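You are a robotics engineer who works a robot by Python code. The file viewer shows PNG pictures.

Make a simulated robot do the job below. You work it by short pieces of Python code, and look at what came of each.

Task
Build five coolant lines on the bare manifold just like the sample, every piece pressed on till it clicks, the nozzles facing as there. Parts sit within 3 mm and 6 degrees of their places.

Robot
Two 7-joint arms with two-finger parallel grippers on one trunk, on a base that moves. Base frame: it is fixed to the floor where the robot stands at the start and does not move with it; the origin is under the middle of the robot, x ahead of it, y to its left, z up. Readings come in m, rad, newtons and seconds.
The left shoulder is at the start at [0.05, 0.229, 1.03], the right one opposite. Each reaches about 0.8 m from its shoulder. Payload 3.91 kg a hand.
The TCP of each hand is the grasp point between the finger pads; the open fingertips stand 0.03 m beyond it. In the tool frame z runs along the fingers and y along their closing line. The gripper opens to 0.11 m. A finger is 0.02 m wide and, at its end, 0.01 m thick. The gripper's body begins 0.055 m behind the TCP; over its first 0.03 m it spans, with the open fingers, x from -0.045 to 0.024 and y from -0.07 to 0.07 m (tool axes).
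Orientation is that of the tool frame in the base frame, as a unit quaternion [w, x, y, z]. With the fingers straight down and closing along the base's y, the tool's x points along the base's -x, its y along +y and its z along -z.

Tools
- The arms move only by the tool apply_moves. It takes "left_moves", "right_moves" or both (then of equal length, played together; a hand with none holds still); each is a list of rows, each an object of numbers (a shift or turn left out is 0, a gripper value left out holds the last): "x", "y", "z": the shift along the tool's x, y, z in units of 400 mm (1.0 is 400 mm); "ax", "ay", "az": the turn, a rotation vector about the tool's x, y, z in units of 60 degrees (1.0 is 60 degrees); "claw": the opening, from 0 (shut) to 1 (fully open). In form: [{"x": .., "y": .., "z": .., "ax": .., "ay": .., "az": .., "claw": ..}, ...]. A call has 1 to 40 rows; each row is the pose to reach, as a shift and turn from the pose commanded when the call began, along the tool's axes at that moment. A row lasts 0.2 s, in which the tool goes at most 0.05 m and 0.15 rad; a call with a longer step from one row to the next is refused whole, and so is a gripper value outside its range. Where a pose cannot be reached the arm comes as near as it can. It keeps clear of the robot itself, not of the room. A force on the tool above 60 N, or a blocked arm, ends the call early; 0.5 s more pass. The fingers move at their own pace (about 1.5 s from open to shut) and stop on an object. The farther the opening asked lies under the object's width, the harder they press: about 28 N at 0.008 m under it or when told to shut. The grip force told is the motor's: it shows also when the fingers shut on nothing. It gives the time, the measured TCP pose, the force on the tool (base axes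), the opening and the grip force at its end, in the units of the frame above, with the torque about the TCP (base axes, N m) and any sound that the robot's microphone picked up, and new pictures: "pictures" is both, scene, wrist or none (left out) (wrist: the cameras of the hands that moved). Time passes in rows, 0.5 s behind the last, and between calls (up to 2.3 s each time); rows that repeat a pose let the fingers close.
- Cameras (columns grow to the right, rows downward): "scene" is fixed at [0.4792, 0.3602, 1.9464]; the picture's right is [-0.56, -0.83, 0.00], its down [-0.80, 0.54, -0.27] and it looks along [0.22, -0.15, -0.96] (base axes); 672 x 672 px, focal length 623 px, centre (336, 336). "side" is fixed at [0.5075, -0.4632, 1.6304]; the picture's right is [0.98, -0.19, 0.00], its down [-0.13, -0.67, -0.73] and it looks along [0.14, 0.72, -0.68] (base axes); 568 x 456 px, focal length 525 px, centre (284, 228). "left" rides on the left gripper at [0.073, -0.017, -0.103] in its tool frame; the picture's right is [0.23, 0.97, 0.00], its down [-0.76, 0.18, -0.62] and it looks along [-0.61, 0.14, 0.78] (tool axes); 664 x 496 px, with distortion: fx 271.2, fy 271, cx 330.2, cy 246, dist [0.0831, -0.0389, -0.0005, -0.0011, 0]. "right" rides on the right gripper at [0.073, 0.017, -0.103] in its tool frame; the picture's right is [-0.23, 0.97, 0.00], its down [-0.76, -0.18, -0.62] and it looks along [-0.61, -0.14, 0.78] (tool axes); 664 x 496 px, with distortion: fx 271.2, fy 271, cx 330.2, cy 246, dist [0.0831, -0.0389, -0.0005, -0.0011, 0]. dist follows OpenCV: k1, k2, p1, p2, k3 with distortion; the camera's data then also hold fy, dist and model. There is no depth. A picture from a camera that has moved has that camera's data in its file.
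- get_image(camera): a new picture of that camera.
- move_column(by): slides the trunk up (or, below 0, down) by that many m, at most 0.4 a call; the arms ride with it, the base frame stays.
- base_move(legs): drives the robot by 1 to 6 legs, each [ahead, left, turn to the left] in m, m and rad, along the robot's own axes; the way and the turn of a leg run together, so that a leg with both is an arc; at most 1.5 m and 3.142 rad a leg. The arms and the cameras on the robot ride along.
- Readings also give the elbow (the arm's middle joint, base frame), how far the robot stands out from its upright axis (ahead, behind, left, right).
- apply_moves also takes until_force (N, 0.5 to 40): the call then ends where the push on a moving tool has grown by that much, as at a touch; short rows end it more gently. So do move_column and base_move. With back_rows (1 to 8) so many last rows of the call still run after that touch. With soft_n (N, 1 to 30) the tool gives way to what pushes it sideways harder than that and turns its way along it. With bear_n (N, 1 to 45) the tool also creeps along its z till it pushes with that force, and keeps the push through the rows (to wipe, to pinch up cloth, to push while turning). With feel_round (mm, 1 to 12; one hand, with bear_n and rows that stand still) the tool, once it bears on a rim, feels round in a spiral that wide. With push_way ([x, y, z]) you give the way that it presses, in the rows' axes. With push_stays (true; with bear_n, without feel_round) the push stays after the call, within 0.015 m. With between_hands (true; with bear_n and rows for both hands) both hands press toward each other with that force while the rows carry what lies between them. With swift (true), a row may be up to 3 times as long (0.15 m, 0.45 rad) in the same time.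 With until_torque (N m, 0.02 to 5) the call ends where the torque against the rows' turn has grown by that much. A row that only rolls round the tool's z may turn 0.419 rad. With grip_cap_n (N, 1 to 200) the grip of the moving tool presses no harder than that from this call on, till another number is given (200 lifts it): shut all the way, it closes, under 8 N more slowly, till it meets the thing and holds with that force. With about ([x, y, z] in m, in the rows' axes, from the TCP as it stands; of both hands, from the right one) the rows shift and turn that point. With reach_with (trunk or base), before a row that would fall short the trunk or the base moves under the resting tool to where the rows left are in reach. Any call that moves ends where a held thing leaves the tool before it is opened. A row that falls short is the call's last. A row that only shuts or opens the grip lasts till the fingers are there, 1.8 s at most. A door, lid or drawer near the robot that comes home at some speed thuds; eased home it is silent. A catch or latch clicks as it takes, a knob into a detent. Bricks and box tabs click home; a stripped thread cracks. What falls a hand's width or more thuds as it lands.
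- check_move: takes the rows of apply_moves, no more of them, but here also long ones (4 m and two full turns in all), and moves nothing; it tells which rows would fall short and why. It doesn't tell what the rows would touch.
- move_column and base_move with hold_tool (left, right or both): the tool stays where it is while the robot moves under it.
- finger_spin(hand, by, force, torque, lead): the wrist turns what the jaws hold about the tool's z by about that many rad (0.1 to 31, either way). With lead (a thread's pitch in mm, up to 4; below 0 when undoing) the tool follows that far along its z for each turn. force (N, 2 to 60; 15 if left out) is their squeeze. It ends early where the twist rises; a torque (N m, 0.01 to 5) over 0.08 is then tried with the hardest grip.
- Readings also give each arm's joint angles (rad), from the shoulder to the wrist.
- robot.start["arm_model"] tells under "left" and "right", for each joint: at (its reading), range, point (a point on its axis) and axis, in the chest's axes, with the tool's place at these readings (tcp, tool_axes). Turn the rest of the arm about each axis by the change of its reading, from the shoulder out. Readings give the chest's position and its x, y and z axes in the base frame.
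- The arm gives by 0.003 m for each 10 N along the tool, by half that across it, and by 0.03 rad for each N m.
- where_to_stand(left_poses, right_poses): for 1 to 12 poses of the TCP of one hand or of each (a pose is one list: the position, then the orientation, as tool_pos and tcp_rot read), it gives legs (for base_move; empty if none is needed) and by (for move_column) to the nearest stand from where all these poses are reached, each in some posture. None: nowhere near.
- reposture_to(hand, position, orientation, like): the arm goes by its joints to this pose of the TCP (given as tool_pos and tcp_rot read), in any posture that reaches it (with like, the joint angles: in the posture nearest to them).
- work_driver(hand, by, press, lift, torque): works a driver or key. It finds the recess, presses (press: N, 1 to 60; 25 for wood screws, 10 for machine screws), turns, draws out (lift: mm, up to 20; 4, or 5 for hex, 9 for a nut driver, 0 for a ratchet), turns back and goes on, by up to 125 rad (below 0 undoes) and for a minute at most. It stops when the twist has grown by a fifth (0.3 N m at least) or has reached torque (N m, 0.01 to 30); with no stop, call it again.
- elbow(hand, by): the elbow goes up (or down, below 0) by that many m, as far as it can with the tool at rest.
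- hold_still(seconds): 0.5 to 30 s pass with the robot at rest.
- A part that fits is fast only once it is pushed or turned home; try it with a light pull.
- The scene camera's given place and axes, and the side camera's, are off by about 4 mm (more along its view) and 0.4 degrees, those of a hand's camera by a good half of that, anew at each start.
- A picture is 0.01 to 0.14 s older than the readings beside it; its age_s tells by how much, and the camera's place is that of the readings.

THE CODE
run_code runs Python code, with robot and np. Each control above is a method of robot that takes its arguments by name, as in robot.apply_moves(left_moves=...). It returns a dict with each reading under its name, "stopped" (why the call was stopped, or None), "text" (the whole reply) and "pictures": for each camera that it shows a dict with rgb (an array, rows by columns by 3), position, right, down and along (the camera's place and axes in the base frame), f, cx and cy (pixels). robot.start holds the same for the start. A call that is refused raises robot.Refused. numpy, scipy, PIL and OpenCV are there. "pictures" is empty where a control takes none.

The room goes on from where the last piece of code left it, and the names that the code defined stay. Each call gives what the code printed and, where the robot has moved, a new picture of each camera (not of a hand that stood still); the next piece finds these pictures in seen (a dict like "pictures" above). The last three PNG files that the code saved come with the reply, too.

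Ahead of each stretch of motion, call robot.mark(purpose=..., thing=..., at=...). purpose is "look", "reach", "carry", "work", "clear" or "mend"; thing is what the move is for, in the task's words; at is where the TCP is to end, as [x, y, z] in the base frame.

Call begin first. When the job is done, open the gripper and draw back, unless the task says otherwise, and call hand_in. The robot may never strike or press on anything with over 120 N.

Request:
begin()

```text
The code runs in /workdir/runs/start0.
clock: 0.0
left_tool_pos: [0.3398, 0.2419, 1.1777]
left_tcp_rot: [-0.001, -0.001, 1.0, -0.001]
left_wrist_force: [1.0, 0.6, 0.1]
left_moment: [-0.05, -0.01, -0.01]
left_grip_width: 0.1101
left_grip_force: 0.1
left_joint angles: [-0.161, 2.484, 0.763, 1.644, 2.543, -1.817, 0.654]
left_elbow: [0.1058, 0.4091, 1.2804]
right_tool_pos: [0.392, -0.1421, 1.1622]
right_tcp_rot: [0.0, 0.0, 1.0, -0.001]
right_wrist_force: [-0.4, 0.8, -0.4]
right_moment: [0.0, 0.03, -0.03]
right_grip_width: 0.1103
right_grip_force: 0.2
right_joint angles: [2.295, 0.543, -1.525, 1.482, -0.942, 2.011, -2.044]
right_elbow: [0.2551, -0.3716, 1.2123]
trunk travel left (down, up): [-0.25, 0.253]
robot x, y, heading: [0.0008, 0.0015, -0.003]
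stands out: [0.437, 0.295, 0.482, 0.435]
chest position: [-0.0005, -0.0012, 1.0302]
chest axes: [[1.0, 0.0, 0.0], [0.0, 1.0, 0.0], [0.0, 0.0, 1.0]]
at 0 s; pictures: scene, right, left, side
```

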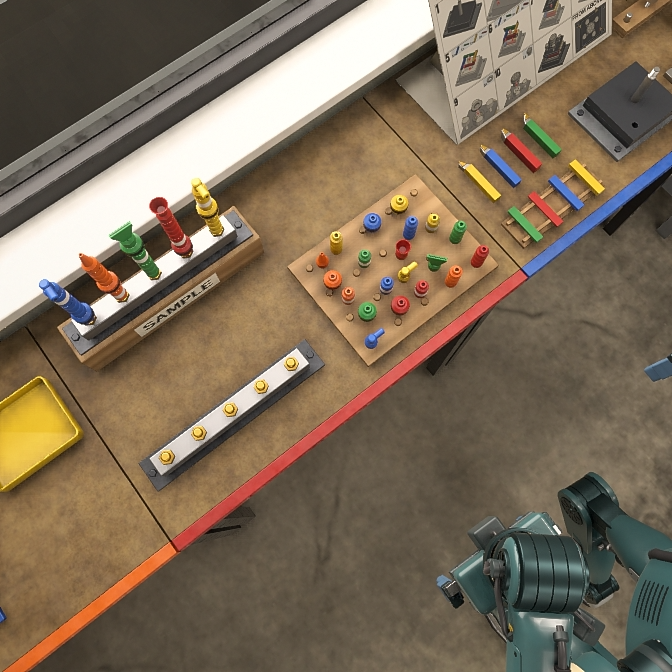

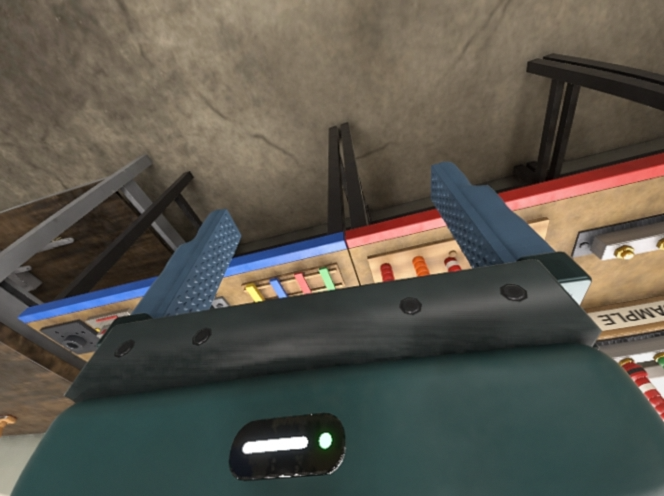

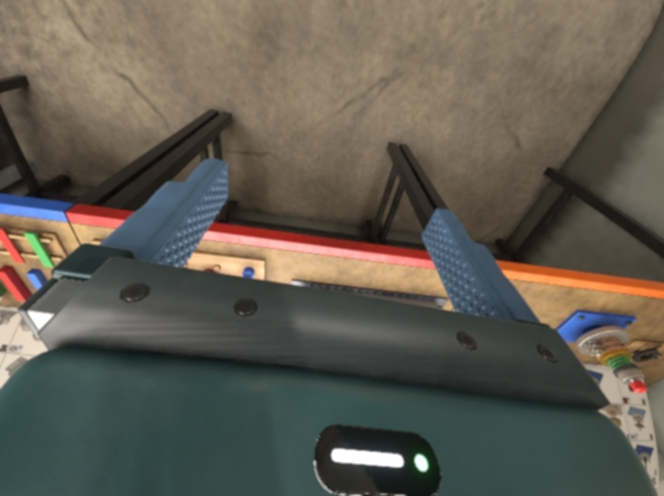

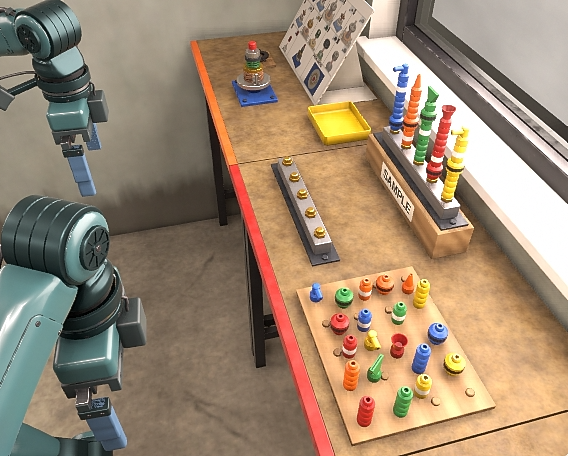

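```python
from PIL import Image
import cv2, json
st=robot.start
print(st.keys())
for k,v in st.items():
    if k not in('pictures','text'): print(k,v)
for c,p in st['pictures'].items():
    print(c,{k:(v if k!='rgb' else v.shape) for k,v in p.items()})
def crop(p,box,s,name):
    im=Image.fromarray(p['rgb'] if isinstance(p,dict) else p).crop(box)
    im=im.resize((int(im.width*s),int(im.height*s)),Image.BICUBIC); im.save(name)
P=st['pictures']
crop(P['scene'],(275,165,510,375),5,'a.png')
crop(P['side'],(285,255,505,450),5,'b.png')
crop(P['side'],(360,50,490,265),5.5,'c.png')
```

```text
dict_keys(['stopped', 'text', 'clock', 'left_tool_pos', 'left_tcp_rot', 'left_wrist_force', 'left_moment', 'left_grip_width', 'left_grip_force', 'left_joint angles', 'left_elbow', 'right_tool_pos', 'right_tcp_rot', 'right_wrist_force', 'right_moment', 'right_grip_width', 'right_grip_force', 'right_joint angles', 'right_elbow', 'trunk travel left (down, up)', 'robot x, y, heading', 'stands out', 'chest position', 'chest axes', 'pictures', 'arm_model'])
stopped None
clock 0.0
left_tool_pos [0.3398, 0.2419, 1.1777]
left_tcp_rot [-0.001, -0.001, 1.0, -0.001]
left_wrist_force [1.0, 0.6, 0.1]
left_moment [-0.05, -0.01, -0.01]
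left_grip_width 0.1101
left_grip_force 0.1
left_joint angles [-0.161, 2.484, 0.763, 1.644, 2.543, -1.817, 0.654]
left_elbow [0.1058, 0.4091, 1.2804]
right_tool_pos [0.392, -0.1421, 1.1622]
right_tcp_rot [0.0, 0.0, 1.0, -0.001]
right_wrist_force [-0.4, 0.8, -0.4]
right_moment [0.0, 0.03, -0.03]
right_grip_width 0.1103
right_grip_force 0.2
right_joint angles [2.295, 0.543, -1.525, 1.482, -0.942, 2.011, -2.044]
right_elbow [0.2551, -0.3716, 1.2123]
trunk travel left (down, up) [-0.25, 0.253]
robot x, y, heading [0.0008, 0.0015, -0.003]
stands out [0.437, 0.295, 0.482, 0.435]
chest position [-0.0005, -0.0012, 1.0302]
chest axes [[1.0, 0.0, 0.0], [0.0, 1.0, 0.0], [0.0, 0.0, 1.0]]
arm_model {'left': {'at': [-0.16022, 2.48413, 0.76288, 1.64445, 2.54277, -1.81619, 0.6552], 'range': [[-1.15192, 2.96706], [-0.40143, 2.56563], [-2.56563, 2.56563], [0.03491, 2.51327], [-2.86234, 2.86234], [-2.00713, 2.00713], [-3.00197, 3.00197]], 'point': [[0.05, 0.1646, 0.0], [0.05, 0.229, 0.0], [0.0617, 0.2858, 0.0727], [0.1048, 0.4075, 0.2483], [0.1823, 0.3622, 0.2876], [0.3393, 0.2418, 0.3372], [0.3393, 0.2418, 0.2822]], 'axis': [[0.0, -1.0, 0.0], [0.9872, 0.0, -0.1596], [-0.1263, -0.6112, -0.7814], [0.6117, 0.5721, -0.5464], [-0.7696, 0.5904, -0.2432], [-0.6086, -0.7935, -0.0005], [-0.0005, -0.0002, 1.0]], 'slides': [False, False, False, False, False, False, False], 'tcp': [0.3394, 0.2418, 0.1472], 'tool_axes': [[-1.0, -0.0009, -0.0005], [-0.0009, 1.0, 0.0002], [0.0005, 0.0002, -1.0]]}, 'right': {'at': [2.29546, 0.54332, -1.52524, 1.48231, -0.94265, 2.00992, -2.04308], 'range': [[-1.15192, 2.96706], [-0.40143, 2.56563], [-2.56563, 2.56563], [0.03491, 2.51327], [-2.86234, 2.86234], [-2.00713, 2.00713], [-3.00197, 3.00197]], 'point': [[0.05, -0.1646, 0.0], [0.05, -0.229, 0.0], [0.1096, -0.2771,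 0.0528], [0.2558, -0.3722, 0.1834], [0.3075, -0.3066, 0.2349], [0.3915, -0.1422, 0.3216], [0.3915, -0.1422, 0.2666]], 'axis': [[0.0, -1.0, 0.0], [0.6629, 0.0, -0.7487], [0.6409, -0.517, 0.5674], [-0.6798, -0.039, 0.7323], [0.4118, 0.806, 0.4252], [-0.8905, 0.455, -0.0001], [0.0001, 0.0, -1.0]], 'slides': [False, False, False, False, False, False, False], 'tcp': [0.3915, -0.1422, 0.1316], 'tool_axes': [[-1.0, 0.0001, -0.0001], [0.0001, 1.0, 0.0], [0.0001, 0.0, -1.0]]}}
scene {'position': array([0.4792, 0.3602, 1.9464]), 'right': array([-0.5608, -0.828 ,  0.    ]), 'down': array([-0.7978,  0.5404, -0.2674]), 'along': array([ 0.2214, -0.1499, -0.9636]), 'f': 623.1, 'cx': 336.0, 'cy': 336.0, 'age_s': 0.081, 'rgb': (672, 672, 3)}
right {'position': array([ 0.3171, -0.1248,  1.2647]), 'right': array([ 2.272e-01,  9.738e-01, -5.000e-04]), 'down': array([ 0.762 , -0.1774,  0.6228]), 'along': array([ 0.6064, -0.1419, -0.7824]), 'f': 271.2, 'cx': 330.2, 'cy': 246.0, 'fy': 271.0, 'dist': array([ 0.0831, -0.0389, -0.0005, -0.0011,  0.    ]), 'model': 'radial', 'age_s': 0.027, 'rgb': (496, 664, 3)}
left {'position': array([0.2657, 0.2259, 1.2801]), 'right': array([-2.288e-01,  9.734e-01,  3.000e-04]), 'down': array([0.7607, 0.1787, 0.624 ]), 'along': array([ 0.6074,  0.143 , -0.7814]), 'f': 271.2, 'cx': 330.2, 'cy': 246.0, 'fy': 271.0, 'dist': array([ 0.0831, -0.0389, -0.0005, -0.0011,  0.    ]), 'model': 'radial', 'age_s': 0.022, 'rgb': (496, 664, 3)}
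side {'position': array([ 0.5075, -0.4632,  1.6304]), 'right': array([ 0.9826, -0.1856,  0.    ]), 'down': array([-0.1259, -0.6668, -0.7345]), 'along': array([ 0.1363,  0.7217, -0.6786]), 'f': 524.9, 'cx': 284.0, 'cy': 228.0, 'age_s': 0.062, 'rgb': (456, 568, 3)}
at 0 s; pictures: a.png, b.png, c.png
```

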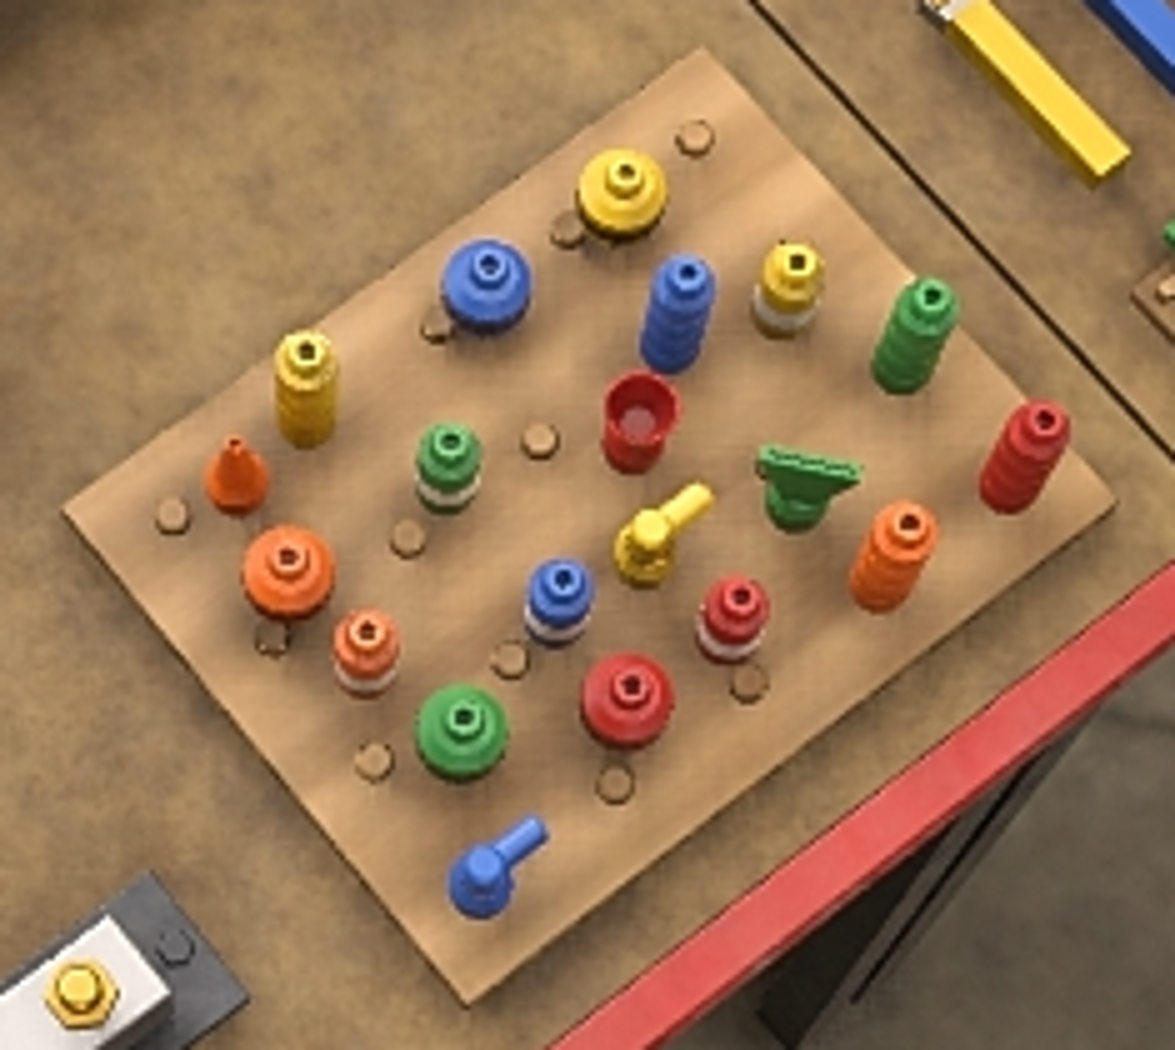

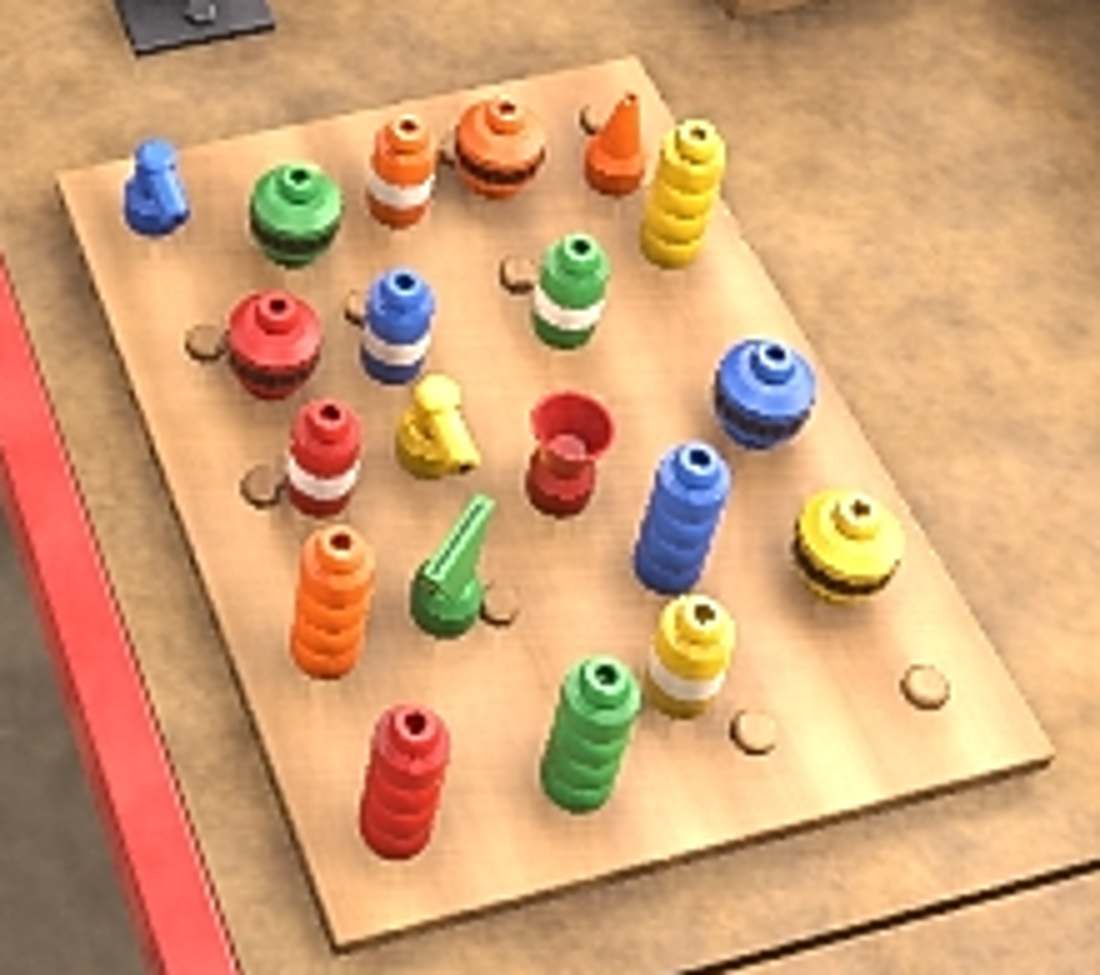

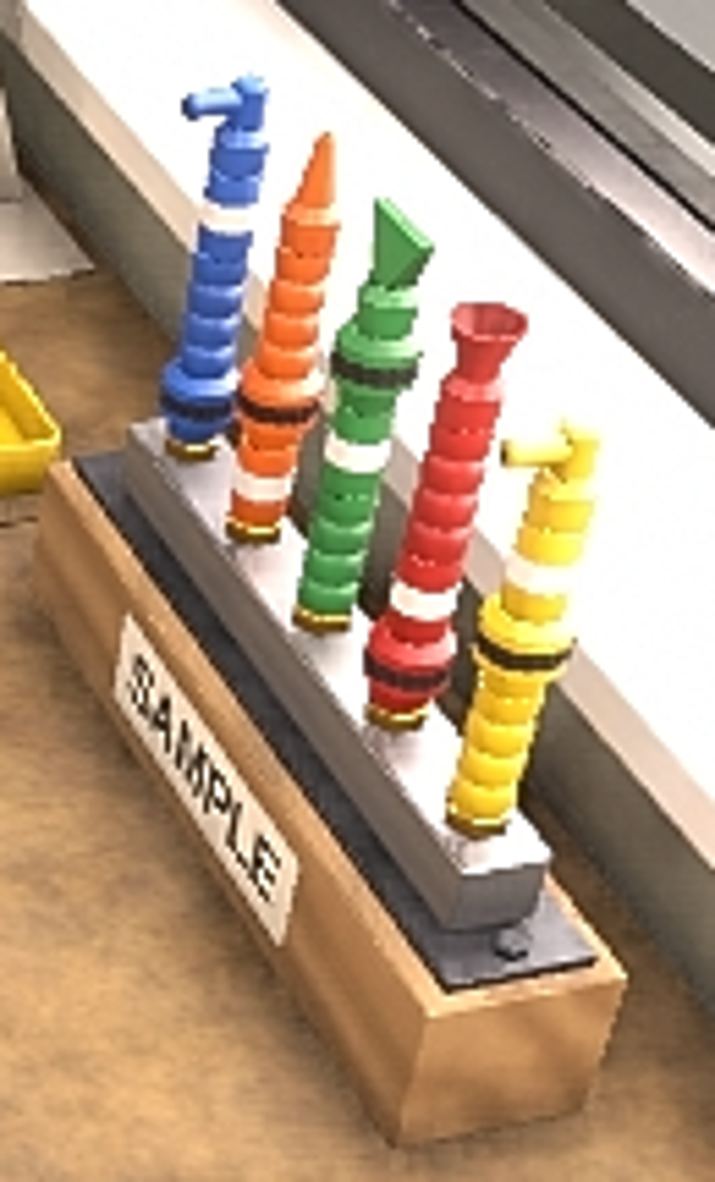

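```python
def avg(cam,n=8):
    ims=[]
    for i in range(n):
        r=robot.get_image(camera=cam)
        p=r['pictures'][cam] if 'pictures' in r else r
        ims.append(p['rgb'].astype(float))
    p=dict(p); p['rgb']=np.clip(np.mean(ims,0)+.5,0,255).astype(np.uint8); p['ims']=ims
    return p,r
S0,r=avg('scene'); D0,r=avg('side')
print(r.keys(), r.get('clock'), r['text'])
print(np.std(S0['ims'],0).mean(),np.std(D0['ims'],0).mean())
def crop(p,box,s,name):
    im=Image.fromarray(p['rgb'] if isinstance(p,dict) else p).crop(box)
    im=im.resize((int(im.width*s),int(im.height*s)),Image.LANCZOS); im.save(name)
crop(S0,(25,165,275,380),5,'a.png')
crop(S0,(130,330,335,500),6,'b.png')
crop(D0,(260,145,355,275),8,'c.png')
```

```text
dict_keys(['stopped', 'text', 'taken', 'pictures']) None taken
0.683576364887108 0.7368324576602733
at 0 s; pictures: a.png, b.png, c.png
```

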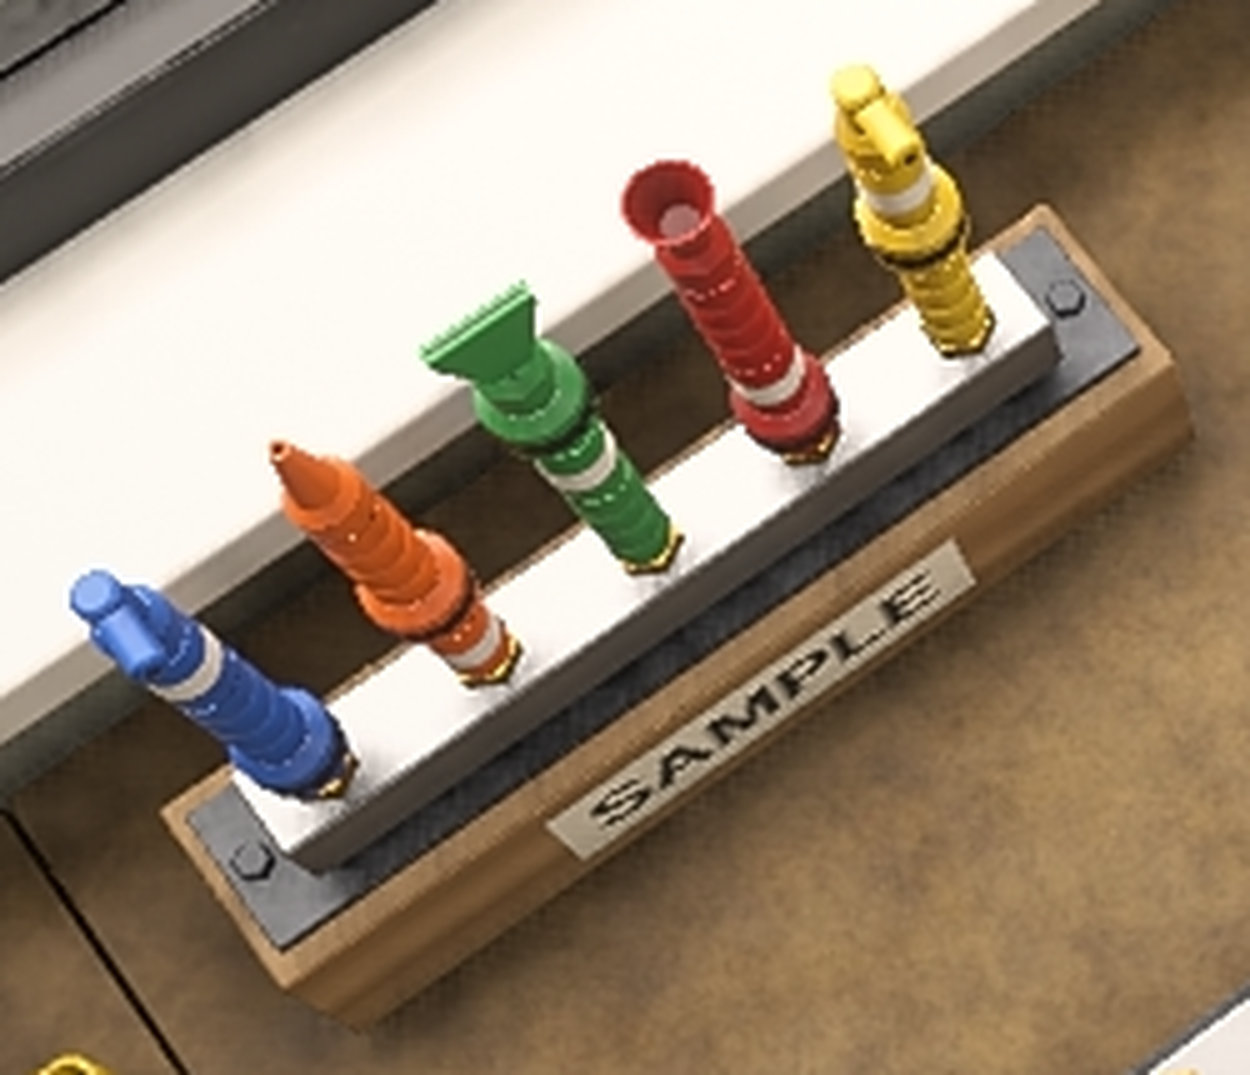

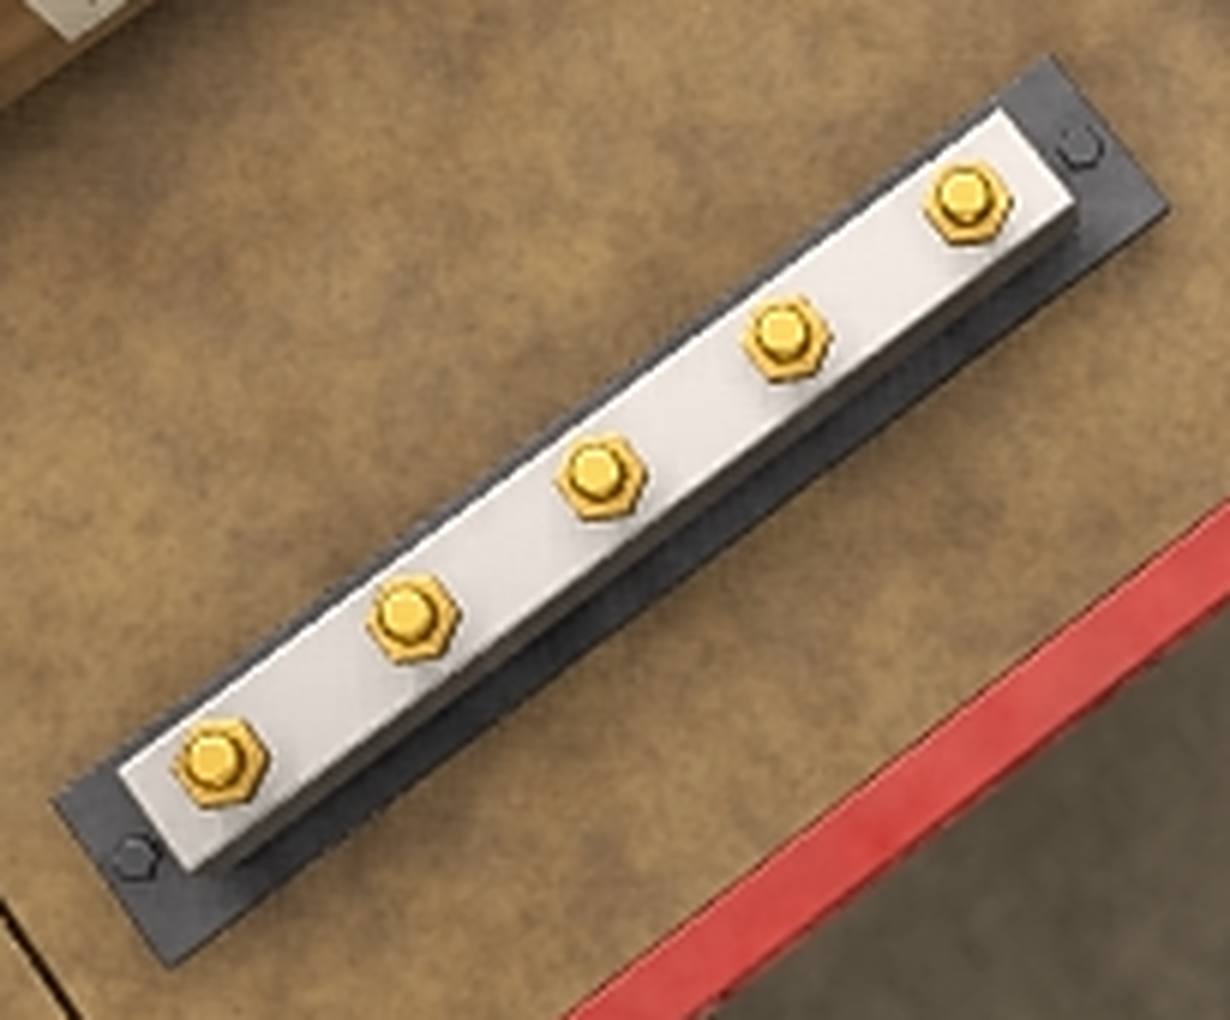

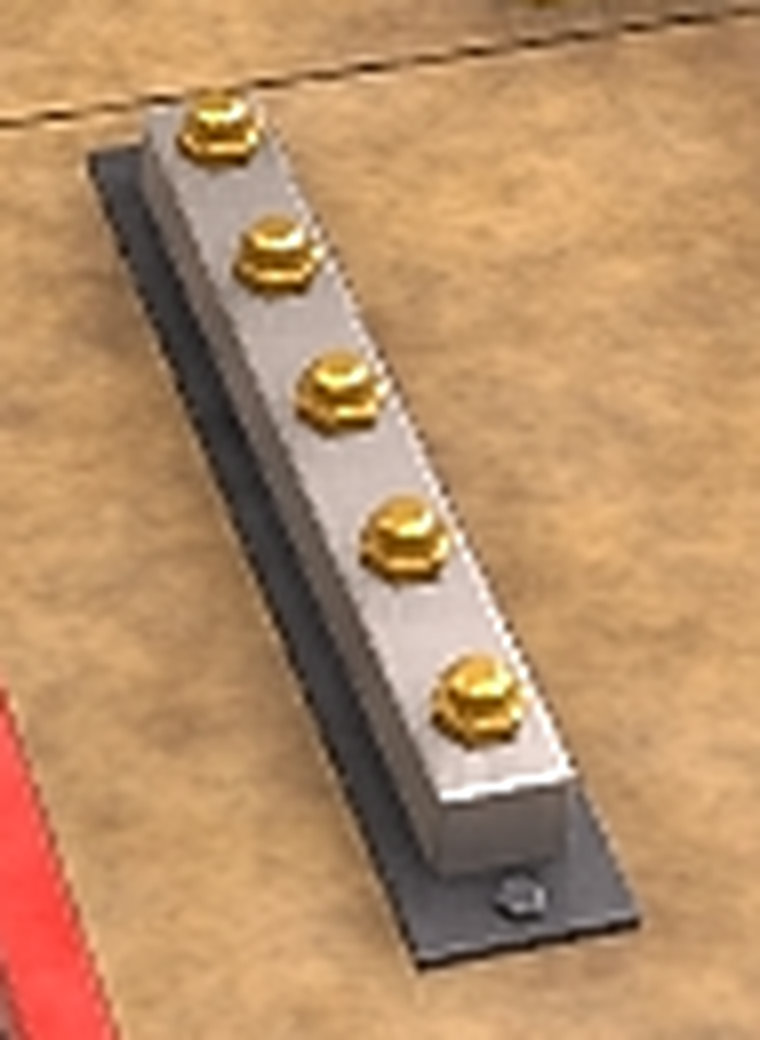

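```python
def ray(p,uv):
    u,v=uv
    if 'dist' in p:
        K=np.array([[p['f'],0,p['cx']],[0,p['fy'],p['cy']],[0,0,1]])
        x,y=cv2.undistortPointsIter(np.array([[[u,v]]],float),K,np.array(p['dist'],float),None,None,(3,50,1e-9))[0,0]
    else:
        x=(u-p['cx'])/p['f']; y=(v-p['cy'])/p['f']
    d=np.array(p['along'])+x*np.array(p['right'])+y*np.array(p['down'])
    return np.array(p['position']),d/np.linalg.norm(d)
def proj(p,X):
    X=np.atleast_2d(X)-np.array(p['position'])
    z=X@p['along']; x=X@p['right']/z; y=X@p['down']/z
    if 'dist' in p:
        k1,k2,p1,p2,k3=p['dist']; r2=x*x+y*y; g=1+k1*r2+k2*r2*r2+k3*r2**3
        x,y=x*g+2*p1*x*y+p2*(r2+2*x*x), y*g+p1*(r2+2*y*y)+2*p2*x*y
    return np.stack([p['cx']+p['f']*x,p['cy']+p.get('fy',p['f'])*y],-1)
def tri(obs):
    A=np.zeros((3,3));b=np.zeros(3);rs=[]
    for p,uv in obs:
        o,d=ray(p,uv);M=np.eye(3)-np.outer(d,d);A+=M;b+=M@o;rs.append((o,M))
    X=np.linalg.solve(A,b)
    return X,max(np.linalg.norm(M@(X-o)) for o,M in rs)
def onz(p,uv,z):
    o,d=ray(p,uv);return o+d*(z-o[2])/d[2]
raw={'yB':((625,174),(858,510)),'bB':((489,263),(772,354)),'yL':((307,350),(698,133)),'oN':((234,443),(631,98)),
'oB':((288,557),(506,108)),'oW':((367,630),(407,127)),'gB':((465,716),(298,176)),'bN':((483,862),(156,155)),
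'gW':((450,441),(581,246)),'bW':((563,579),(404,282)),'rB':((632,685),(277,305)),'rW':((740,597),(330,413)),
'yN':((652,526),(440,392)),'rN':((642,407),(572,424)),'bL':((688,272),(698,457)),'yW':((797,262),(703,612)),
'gL':((932,296),(604,675)),'rL':((1044,418),(414,722)),'oL':((909,522),(340,541)),'gN':((810,463),(458,543)),
'c1':((702,46),(1052,757)),'c2':((64,512),(636,57)),'c3':((467,1003),(57,178)),'c4':((1115,503),(338,945)),
'p1':((695,137),(926,685)),'p2':((748,682),(262,485)),'p3':((615,784),(205,341)),'p4':((407,537),(518,272))}
OB={}
for k,(a,b) in raw.items():
    OB[k]=(np.array(a)/5+(275,165),np.array(b)/5+(285,255))
for k,a,b in [('m1',(211,759),(218,110)),('m2',(405,612),(277,235)),('m3',(595,472),(340,371)),('m4',(782,333),(407,514)),('m5',(963,195),(481,675)),
 ('mc1',(1074,201),(441,797)),('mc2',(1000,108),(575,775)),('mp1',(1169,206),(418,960)),('mp2',(1050,54),(640,916))]:
    OB[k]=(np.array(a)/6+(130,330),np.array(b)/8+(260,145))
for k,a,b in [('sb',(94,593),(250,85)),('so',(279,450),(326,136)),('sg1',(424,356),(381,200)),('sg2',(525,287),(431,246)),('sr',(668,202),(490,320)),('sy',(855,85),(580,433)),
 ('sbt',(146,668),(188,106)),('syt',(909,158),(507,452)),('sc1',(1052,325),(459,873)),('sc2',(992,251),(549,857)),('sc3',(291,853),(130,428)),('sp1',(1139,349),(444,984)),('sp2',(1038,225),(595,958))]:
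    OB[k]=(np.array(a)/5+(25,165),np.array(b)/5.5+(360,50))
T0={}
for k,(a,b) in OB.items():
    X,e=tri([(S0,a),(D0,b)]);T0[k]=X;print(k,X.round(4),round(e*1000,1))
```

```text
yB [ 0.8677 -0.0452  0.9074] 0.3
bB [0.8655 0.0174 0.9081] 0.3
yL [0.8662 0.0974 0.9307] 0.3
oN [0.8586 0.1342 0.9107] 0.3
oB [0.8133 0.1416 0.9064] 0.6
oW [0.7729 0.1351 0.9117] 0.2
gB [0.7289 0.1237 0.9071] 0.5
bN [0.6827 0.1477 0.9013] 0.1
gW [0.8154 0.0702 0.9125] 0.5
bW [0.7502 0.0669 0.9118] 0.7
rB [0.7057 0.0686 0.9076] 0.9
rW [0.7099 0.0192 0.912 ] 0.9
yN [0.7511 0.0264 0.9033] 0.7
rN [0.7891 0.0037 0.9068] 0.4
bL [ 0.8144 -0.0317  0.9318] 0.1
yW [ 0.8021 -0.074   0.9134] 0.6
gL [ 0.7585 -0.0982  0.9315] 0.3
rL [ 0.699  -0.1024  0.9317] 0.3
oL [ 0.6947 -0.0397  0.931 ] 0.6
gN [ 0.7376 -0.0332  0.9077] 0.5
c1 [ 0.9101 -0.1175  0.8669] 0.2
c2 [0.8889 0.1918 0.8657] 1.7
c3 [0.6512 0.1747 0.864 ] 0.8
c4 [ 0.6723 -0.1334  0.8657] 1.2
p1 [ 0.8785 -0.0899  0.8729] 0.5
p2 [0.6908 0.0227 0.871 ] 0.8
p3 [0.6865 0.0852 0.8704] 0.8
p4 [0.8064 0.0935 0.8713] 0.5
m1 [0.706  0.5467 0.9038] 0.0
m2 [0.7106 0.4819 0.9047] 0.1
m3 [0.7149 0.4179 0.9046] 0.5
m4 [0.7188 0.3534 0.9065] 0.8
m5 [0.7235 0.2893 0.9062] 0.6
mc1 [0.7075 0.2626 0.8915] 0.6
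mc2 [0.7429 0.2651 0.8905] 0.5
mp1 [0.6969 0.2372 0.8607] 0.6
mp2 [0.7556 0.2409 0.8616] 0.4
sb [0.9594 0.5286 1.1253] 0.8
so [0.9632 0.4642 1.1351] 0.6
sg1 [0.9661 0.4169 1.1335] 0.9
sg2 [0.9701 0.3827 1.1328] 0.2
sr [0.9721 0.3356 1.1301] 0.3
sy [0.9767 0.2712 1.125 ] 0.8
sbt [0.9349 0.528  1.1191] 0.8
syt [0.9506 0.2697 1.1213] 0.1
sc1 [0.9586 0.2443 0.9621] 0.4
sc2 [0.9941 0.2469 0.9619] 0.5
sc3 [0.9395 0.5504 0.9598] 0.0
sp1 [0.9487 0.2201 0.932 ] 0.0
sp2 [1.0095 0.2244 0.9308] 0.9
at 0 s; pictures: none, as the robot has not moved
```

```python
L0,_=avg('left',4); R0,_=avg('right',4)
crop(D0,(375,55,480,215),8,'a.png')
crop(D0,(20,60,160,456),3,'b.png')
im=np.concatenate([L0['rgb'][60:330],R0['rgb'][30:330]],0); crop(im,(0,0,664,570),2,'c.png')
from scipy.spatial.transform import Rotation as Rot
def Rdown(yaw):  # yaw in deg about base z from the default down pose
    return Rot.from_euler('z',yaw,degrees=True).as_matrix()@np.diag([-1.,1,-1])
def quat(R):
    q=Rot.from_matrix(R).as_quat(); return [q[3],q[0],q[1],q[2]]
def q2R(q): return Rot.from_quat([q[1],q[2],q[3],q[0]]).as_matrix()
poses=[list(T0[k][:2])+[z]+quat(Rdown(y)) for k,z,y in [('yB',.91,0),('yB',1.0,0),('rL',.93,0),('yL',.93,0),('oN',.9,0),('m1',.93,0),('m1',1.1,0),('m5',1.1,0),('m5',.93,0)]]
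poses=[[float(v) for v in p] for p in poses]
print(robot.where_to_stand(left_poses=poses)['text'])
print(robot.where_to_stand(right_poses=poses)['text'])
```

```text
legs: [[0.3, 0.0, 0.0], [0.0, 0.0, -0.524]]
by: 0.1
legs: [[0.375, 0.3, 0.0], [0.0, 0.0, 0.524]]
by: 0.1
at 0 s; pictures: scene, side, a.png, b.png, c.png
```

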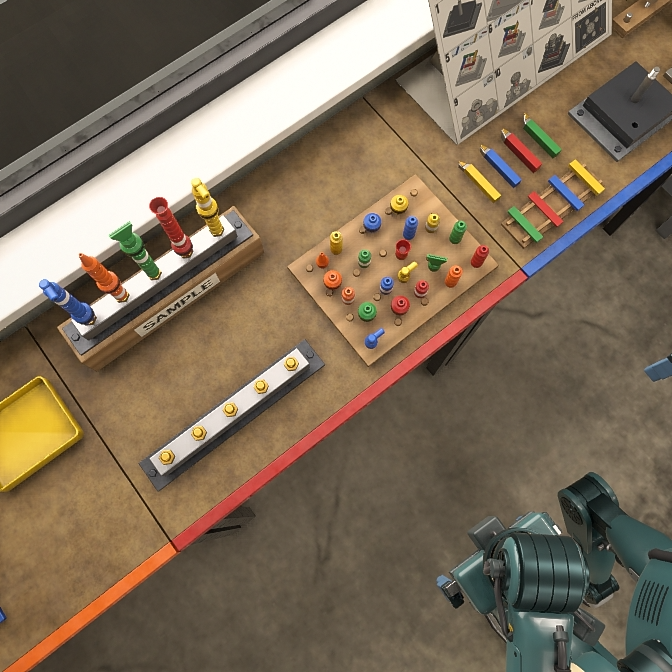

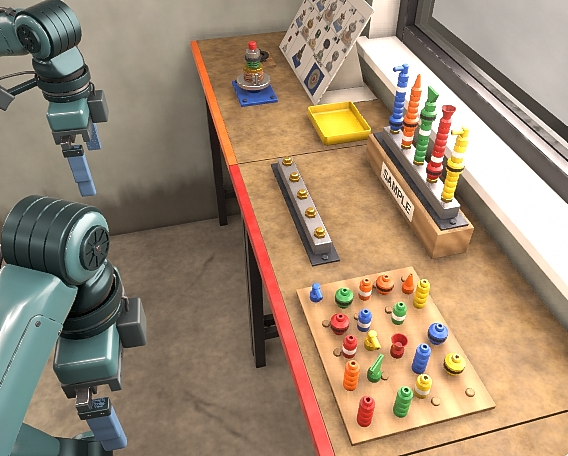

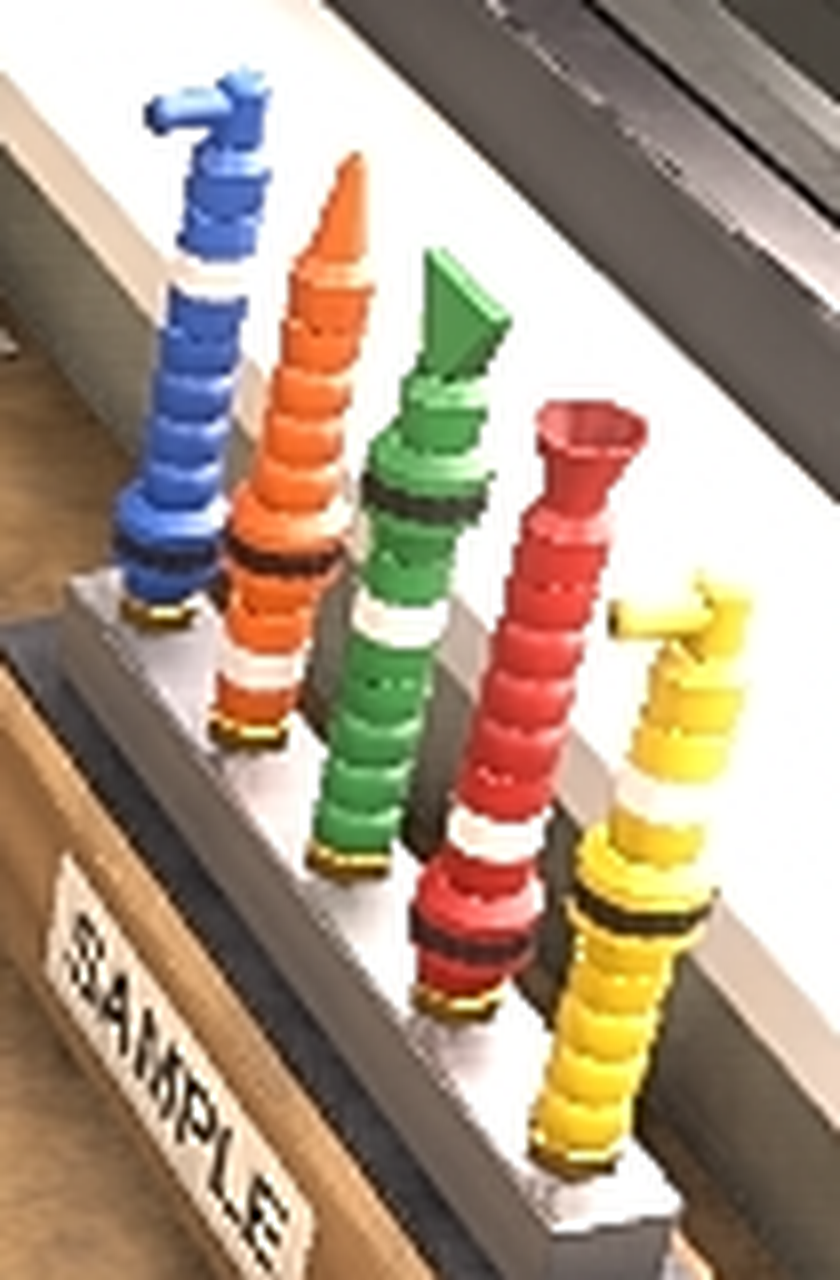

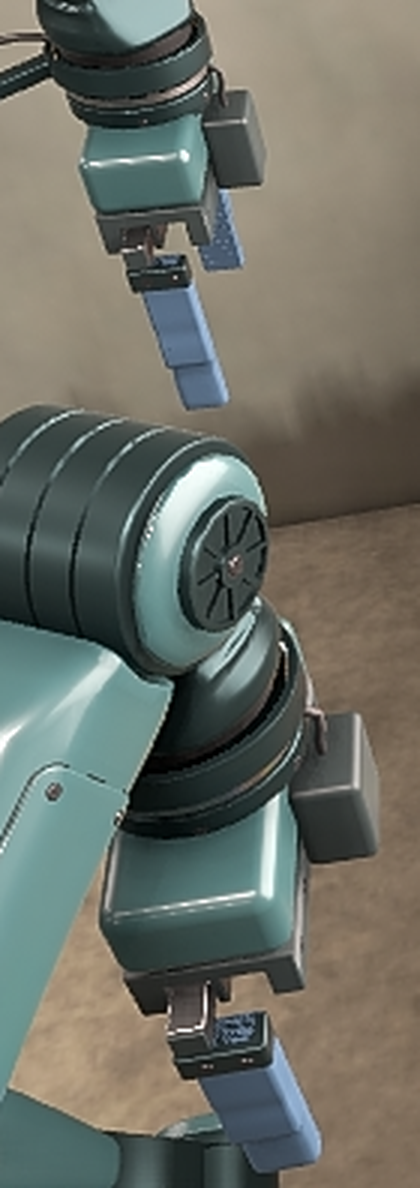

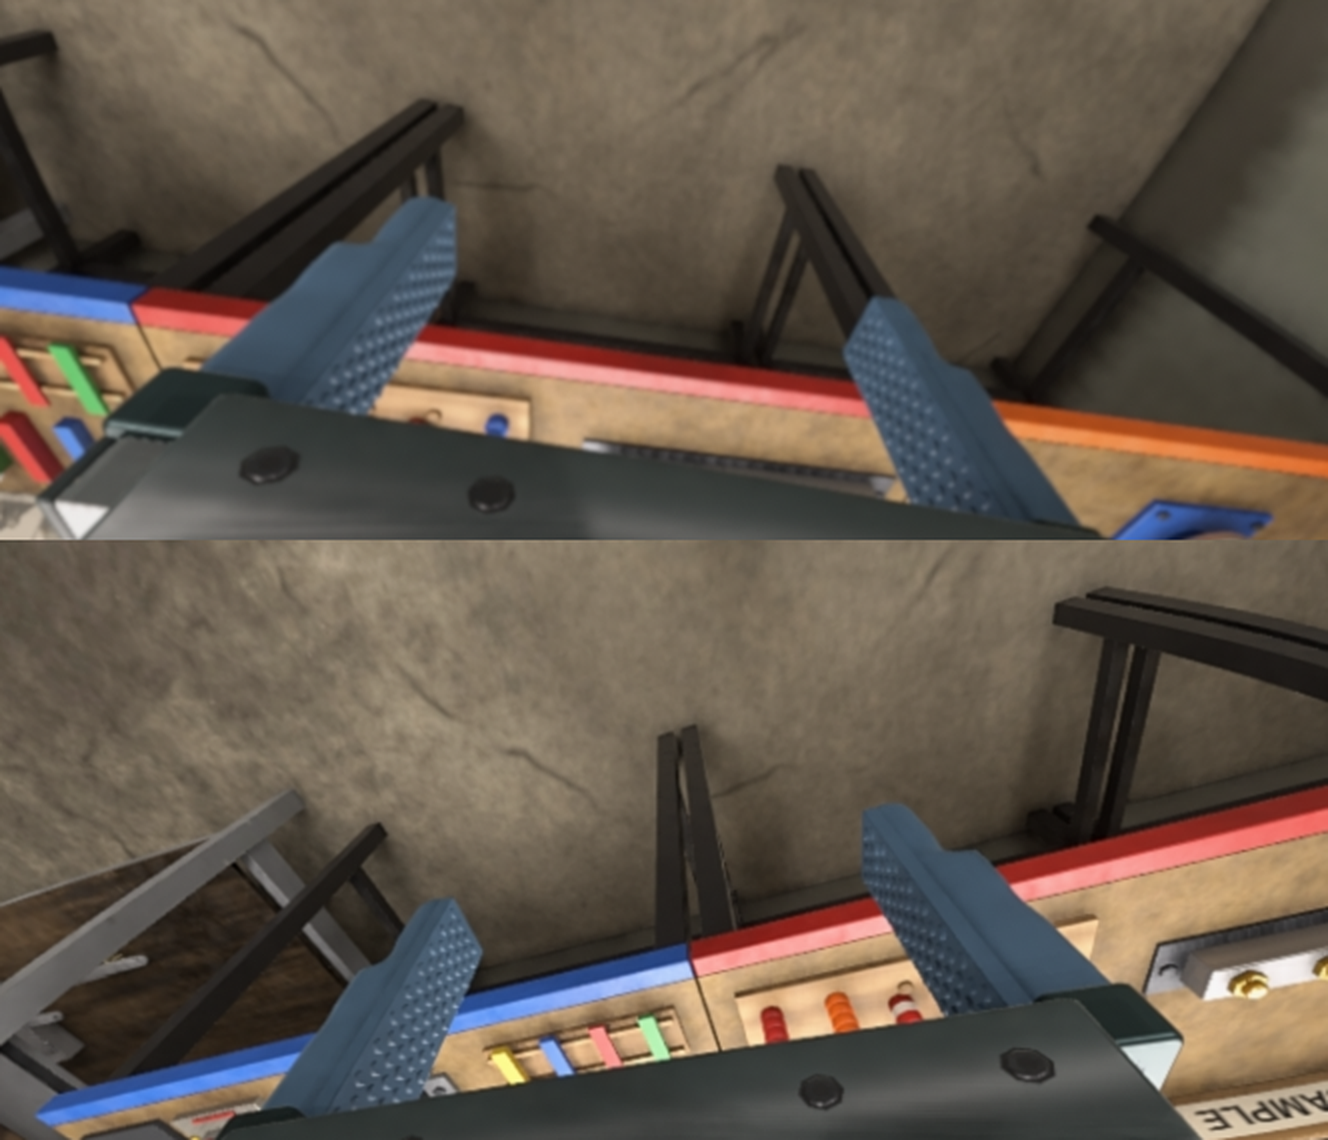

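```python
from scipy.optimize import least_squares
AM=st['arm_model']
def fk(side,q):
    m=AM[side]; R=np.eye(3); t=np.zeros(3); pts=[]
    for i in range(7):
        p=np.array(m['point'][i]); a=np.array(m['axis'][i]); a=a/np.linalg.norm(a)
        pts.append(R@p+t)
        Ri=Rot.from_rotvec(a*(q[i]-m['at'][i])).as_matrix()
        t=R@(p-Ri@p)+t; R=R@Ri
    return R@np.array(m['tcp'])+t, R@np.array(m['tool_axes']).T, np.array(pts)
def ik(side,p,R,q0,w=0.003):
    lo,hi=np.array(AM[side]['range']).T; mid=(lo+hi)/2; half=(hi-lo)/2
    def f(q):
        x,Rq,_=fk(side,q)
        return np.r_[x-p,0.3*Rot.from_matrix(Rq@R.T).as_rotvec(),w*((q-mid)/half)**3,0.0005*(q-q0)]
    s=least_squares(f,np.clip(q0,lo+1e-3,hi-1e-3),bounds=(lo,hi),max_nfev=60)
    q=s.x; return q,np.linalg.norm(s.fun[:6]),np.min(np.minimum(q-lo,hi-q))
def tochest(stand,p,R):
    x,y,h,cz=stand; Rh=Rot.from_euler('z',h,degrees=True).as_matrix()
    return Rh.T@(np.array(p)-[x,y,cz]),Rh.T@R
tests=[('yB',.91,0),('rL',.93,0),('yL',.93,0),('bN',.9,90),('yN',.9,90),('gN',.9,46),('m1',.93,4),('m1',1.1,4),('m5',1.1,4),('m5',.93,4),('m3',1.07,94),('m3',1.07,-86),('gN',.9,-134)]
q0=np.array(AM['left']['at'])
for stand in [(0.27,-0.03,-15,1.13),(0.27,-0.03,-15,1.23),(0.25,0.0,-25,1.2),(0.31,-0.05,0,1.2)]:
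    print(stand)
    for k,z,y in tests:
        p,R=tochest(stand,list(T0[k][:2])+[z],Rdown(y))
        q,e,mg=ik('left',p,R,q0)
        print('  ',k,z,y,q.round(2),round(e,4),round(mg,2),fk('left',q)[2][3].round(2))
for nm,p,uv in [('legR',L0,(462/2,60+108/2)),('legL',L0,(778/2,60+168/2))]:
    print(nm,onz(p,uv,0))
print(onz(S0,(525,275),0.857),onz(S0,(175,543),0.857))
```

```text
(0.27, -0.03, -15, 1.13)
   yB 0.91 0 [-1.15  2.57  0.92  1.55  1.95 -1.06  1.05] 0.0806 0.0 [0.3  0.38 0.1 ]
   rL 0.93 0 [-1.15  2.57  1.11  1.97  1.81 -1.12  1.53] 0.0711 0.0 [0.3  0.38 0.1 ]
   yL 0.93 0 [-1.14  2.51  0.81  1.38  2.03 -1.18  0.78] 0.0001 0.01 [0.29 0.4  0.1 ]
   bN 0.9 90 [-0.76  2.21  0.43  2.21  1.72 -0.97  2.8 ] 0.0001 0.2 [0.2  0.47 0.13]
   yN 0.9 90 [-1.1   2.56  0.81  1.82  1.88 -1.03  2.83] 0.0001 0.01 [0.29 0.39 0.11]
   gN 0.9 46 [-1.15  2.57  0.95  1.87  1.82 -1.07  2.19] 0.0313 0.0 [0.3  0.38 0.1 ]
   m1 0.93 4 [ 0.5   1.89 -0.91  1.39  1.93 -1.25 -0.12] 0.0 0.68 [0.02 0.53 0.08]
   m1 1.1 4 [ 0.34  2.06 -0.49  1.24  2.04 -1.62 -0.18] 0.0 0.38 [0.02 0.51 0.14]
   m5 1.1 4 [ 0.03  2.06  0.13  1.86  2.08 -1.58  0.65] 0.0 0.43 [0.06 0.5  0.15]
   m5 0.93 4 [-0.21  1.86 -0.02  2.    1.74 -1.25  0.76] 0.0 0.51 [0.09 0.53 0.08]
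   m3 1.07 94 [ 0.37  2.07 -0.41  1.7   2.03 -1.51  1.82] 0.0 0.49 [0.02 0.51 0.14]
   m3 1.07 -86 [-1.15  1.48  1.6   1.7   1.59 -2.01 -1.2 ] 0.0044 0.0 [ 0.04  0.54 -0.  ]
   gN 0.9 -134 [-1.15  2.57  0.95  1.87  1.82 -1.07 -0.95] 0.0313 0.0 [0.3  0.38 0.1 ]
(0.27, -0.03, -15, 1.23)
   yB 0.91 0 [-1.15  2.57  0.71  1.65  1.93 -0.79  1.07] 0.1213 0.0 [0.3  0.39 0.09]
   rL 0.93 0 [-1.15  2.57  0.86  2.02  1.7  -0.85  1.55] 0.1086 0.0 [0.3  0.39 0.1 ]
   yL 0.93 0 [-1.15  2.57  0.53  1.48  2.12 -0.83  0.77] 0.0314 0.0 [0.3  0.39 0.09]
   bN 0.9 90 [-1.11  2.29  0.44  2.1   1.45 -0.76  2.96] 0.0001 0.04 [0.25 0.46 0.08]
   yN 0.9 90 [-1.15  2.57  0.61  1.87  1.76 -0.74  2.88] 0.0428 0.0 [0.3  0.39 0.09]
   gN 0.9 46 [-1.15  2.57  0.7   1.93  1.72 -0.77  2.21] 0.0791 0.0 [0.3  0.39 0.09]
   m1 0.93 4 [-0.55  1.2   0.63  1.32  1.25 -1.54 -0.12] 0.0 0.47 [ 0.01  0.52 -0.09]
   m1 1.1 4 [ 0.49  1.96 -0.76  1.37  1.96 -1.41 -0.13] 0.0 0.59 [0.01 0.52 0.1 ]
   m5 1.1 4 [-0.04  1.94 -0.02  1.98  1.89 -1.38  0.71] 0.0 0.53 [0.07 0.52 0.11]
   m5 0.93 4 [-0.69  1.92  0.12  1.93  1.64 -0.92  0.82] 0.0 0.46 [0.13 0.52 0.07]
   m3 1.07 94 [ 0.37  1.97 -0.63  1.78  1.9  -1.28  1.87] 0.0 0.59 [0.03 0.52 0.11]
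   m3 1.07 -86 [-0.61  1.33  0.9   1.78  1.43 -1.87 -1.22] 0.0 0.14 [ 0.03  0.53 -0.06]
   gN 0.9 -134 [-1.15  2.57  0.7   1.93  1.72 -0.77 -0.93] 0.0791 0.0 [0.3  0.39 0.09]
(0.25, 0.0, -25, 1.2)
   yB 0.91 0 [-1.15  2.57  0.66  1.5   2.04 -0.87  1.05] 0.0693 0.0 [0.3  0.39 0.09]
   rL 0.93 0 [-1.15  2.57  0.87  1.92  1.77 -0.94  1.61] 0.0611 0.0 [0.3  0.39 0.1 ]
   yL 0.93 0 [-1.15  2.42  0.58  1.42  2.07 -0.97  0.81] 0.0001 0.0 [0.28 0.43 0.08]
   bN 0.9 90 [-0.89  2.1   0.31  2.2   1.47 -0.86  2.99] 0.0001 0.01 [0.19 0.49 0.09]
   yN 0.9 90 [-1.15  2.51  0.6   1.81  1.81 -0.83  2.93] 0.0001 0.0 [0.29 0.4  0.09]
   gN 0.9 46 [-1.15  2.57  0.68  1.84  1.8  -0.84  2.26] 0.0288 0.0 [0.3  0.39 0.09]
   m1 0.93 4 [-0.72  0.99  1.07  1.44  1.11 -1.74 -0.13] 0.0 0.26 [-0.05  0.5  -0.12]
   m1 1.1 4 [ 0.81  2.13 -1.05  1.43  1.97 -1.48 -0.11] 0.0 0.43 [-0.05  0.5   0.11]
   m5 1.1 4 [-0.55  1.42  0.96  2.02  1.63 -1.99  0.86] 0.0001 0.02 [ 0.04  0.54 -0.03]
   m5 0.93 4 [-0.61  1.25  0.53  2.03  1.29 -1.6   0.78] 0.0 0.41 [ 0.01  0.53 -0.08]
   m3 1.07 94 [ 0.73  2.12 -0.94  1.84  1.93 -1.35  1.89] 0.0 0.44 [-0.04  0.5   0.12]
   m3 1.07 -86 [-0.9   1.19  1.33  1.84  1.43 -2.01 -1.18] 0.0001 0.0 [-0.02  0.52 -0.06]
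   gN 0.9 -134 [-1.15  2.57  0.68  1.84  1.8  -0.84 -0.88] 0.0288 0.0 [0.3  0.39 0.09]
(0.31, -0.05, 0, 1.2)
   yB 0.91 0 [-1.15  2.57  0.9   1.81  1.82 -0.84  1.06] 0.1756 0.0 [0.3  0.38 0.1 ]
   rL 0.93 0 [-1.15  2.57  1.02  2.15  1.69 -0.89  1.45] 0.1574 0.0 [0.3  0.38 0.1 ]
   yL 0.93 0 [-1.15  2.57  0.8   1.63  1.93 -0.93  0.83] 0.08 0.0 [0.3  0.39 0.1 ]
   bN 0.9 90 [-1.15  2.49  0.65  2.08  1.57 -0.85  2.85] 0.0001 0.0 [0.29 0.41 0.09]
   yN 0.9 90 [-1.15  2.57  0.82  1.98  1.71 -0.85  2.8 ] 0.0863 0.0 [0.3  0.39 0.1 ]
   gN 0.9 46 [-1.15  2.57  0.89  2.05  1.69 -0.85  2.13] 0.1248 0.0 [0.3  0.38 0.1 ]
   m1 0.93 4 [ 0.68  1.39 -0.76  1.29  1.46 -1.46 -0.08] 0.0 0.55 [ 0.1   0.53 -0.04]
   m1 1.1 4 [-0.33  1.95  0.15  1.28  1.97 -1.49 -0.14] 0.0 0.51 [0.11 0.52 0.11]
   m5 1.1 4 [-0.54  2.14  0.55  1.89  2.01 -1.37  0.64] 0.0 0.43 [0.16 0.48 0.14]
   m5 0.93 4 [-0.92  2.22  0.42  1.9   1.8  -0.9   0.74] 0.0 0.23 [0.21 0.47 0.1 ]
   m3 1.07 94 [-0.35  1.99  0.2   1.7   1.94 -1.36  1.85] 0.0 0.58 [0.11 0.51 0.12]
   m3 1.07 -86 [-0.36  1.97  0.24  1.7   1.92 -1.38 -1.28] 0.0 0.6 [0.11 0.51 0.11]
   gN 0.9 -134 [-1.15  2.57  0.89  2.05  1.69 -0.85 -1.01] 0.1248 0.0 [0.3  0.38 0.1 ]
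legR [ 0.65505168 -0.11688382  0.        ]
legL [0.61460716 0.5861121  0.        ]
[ 0.62957836 -0.1673511   0.857     ] [0.5840225  0.61232489 0.857     ]
at 0 s; pictures: none, as the robot has not moved
```

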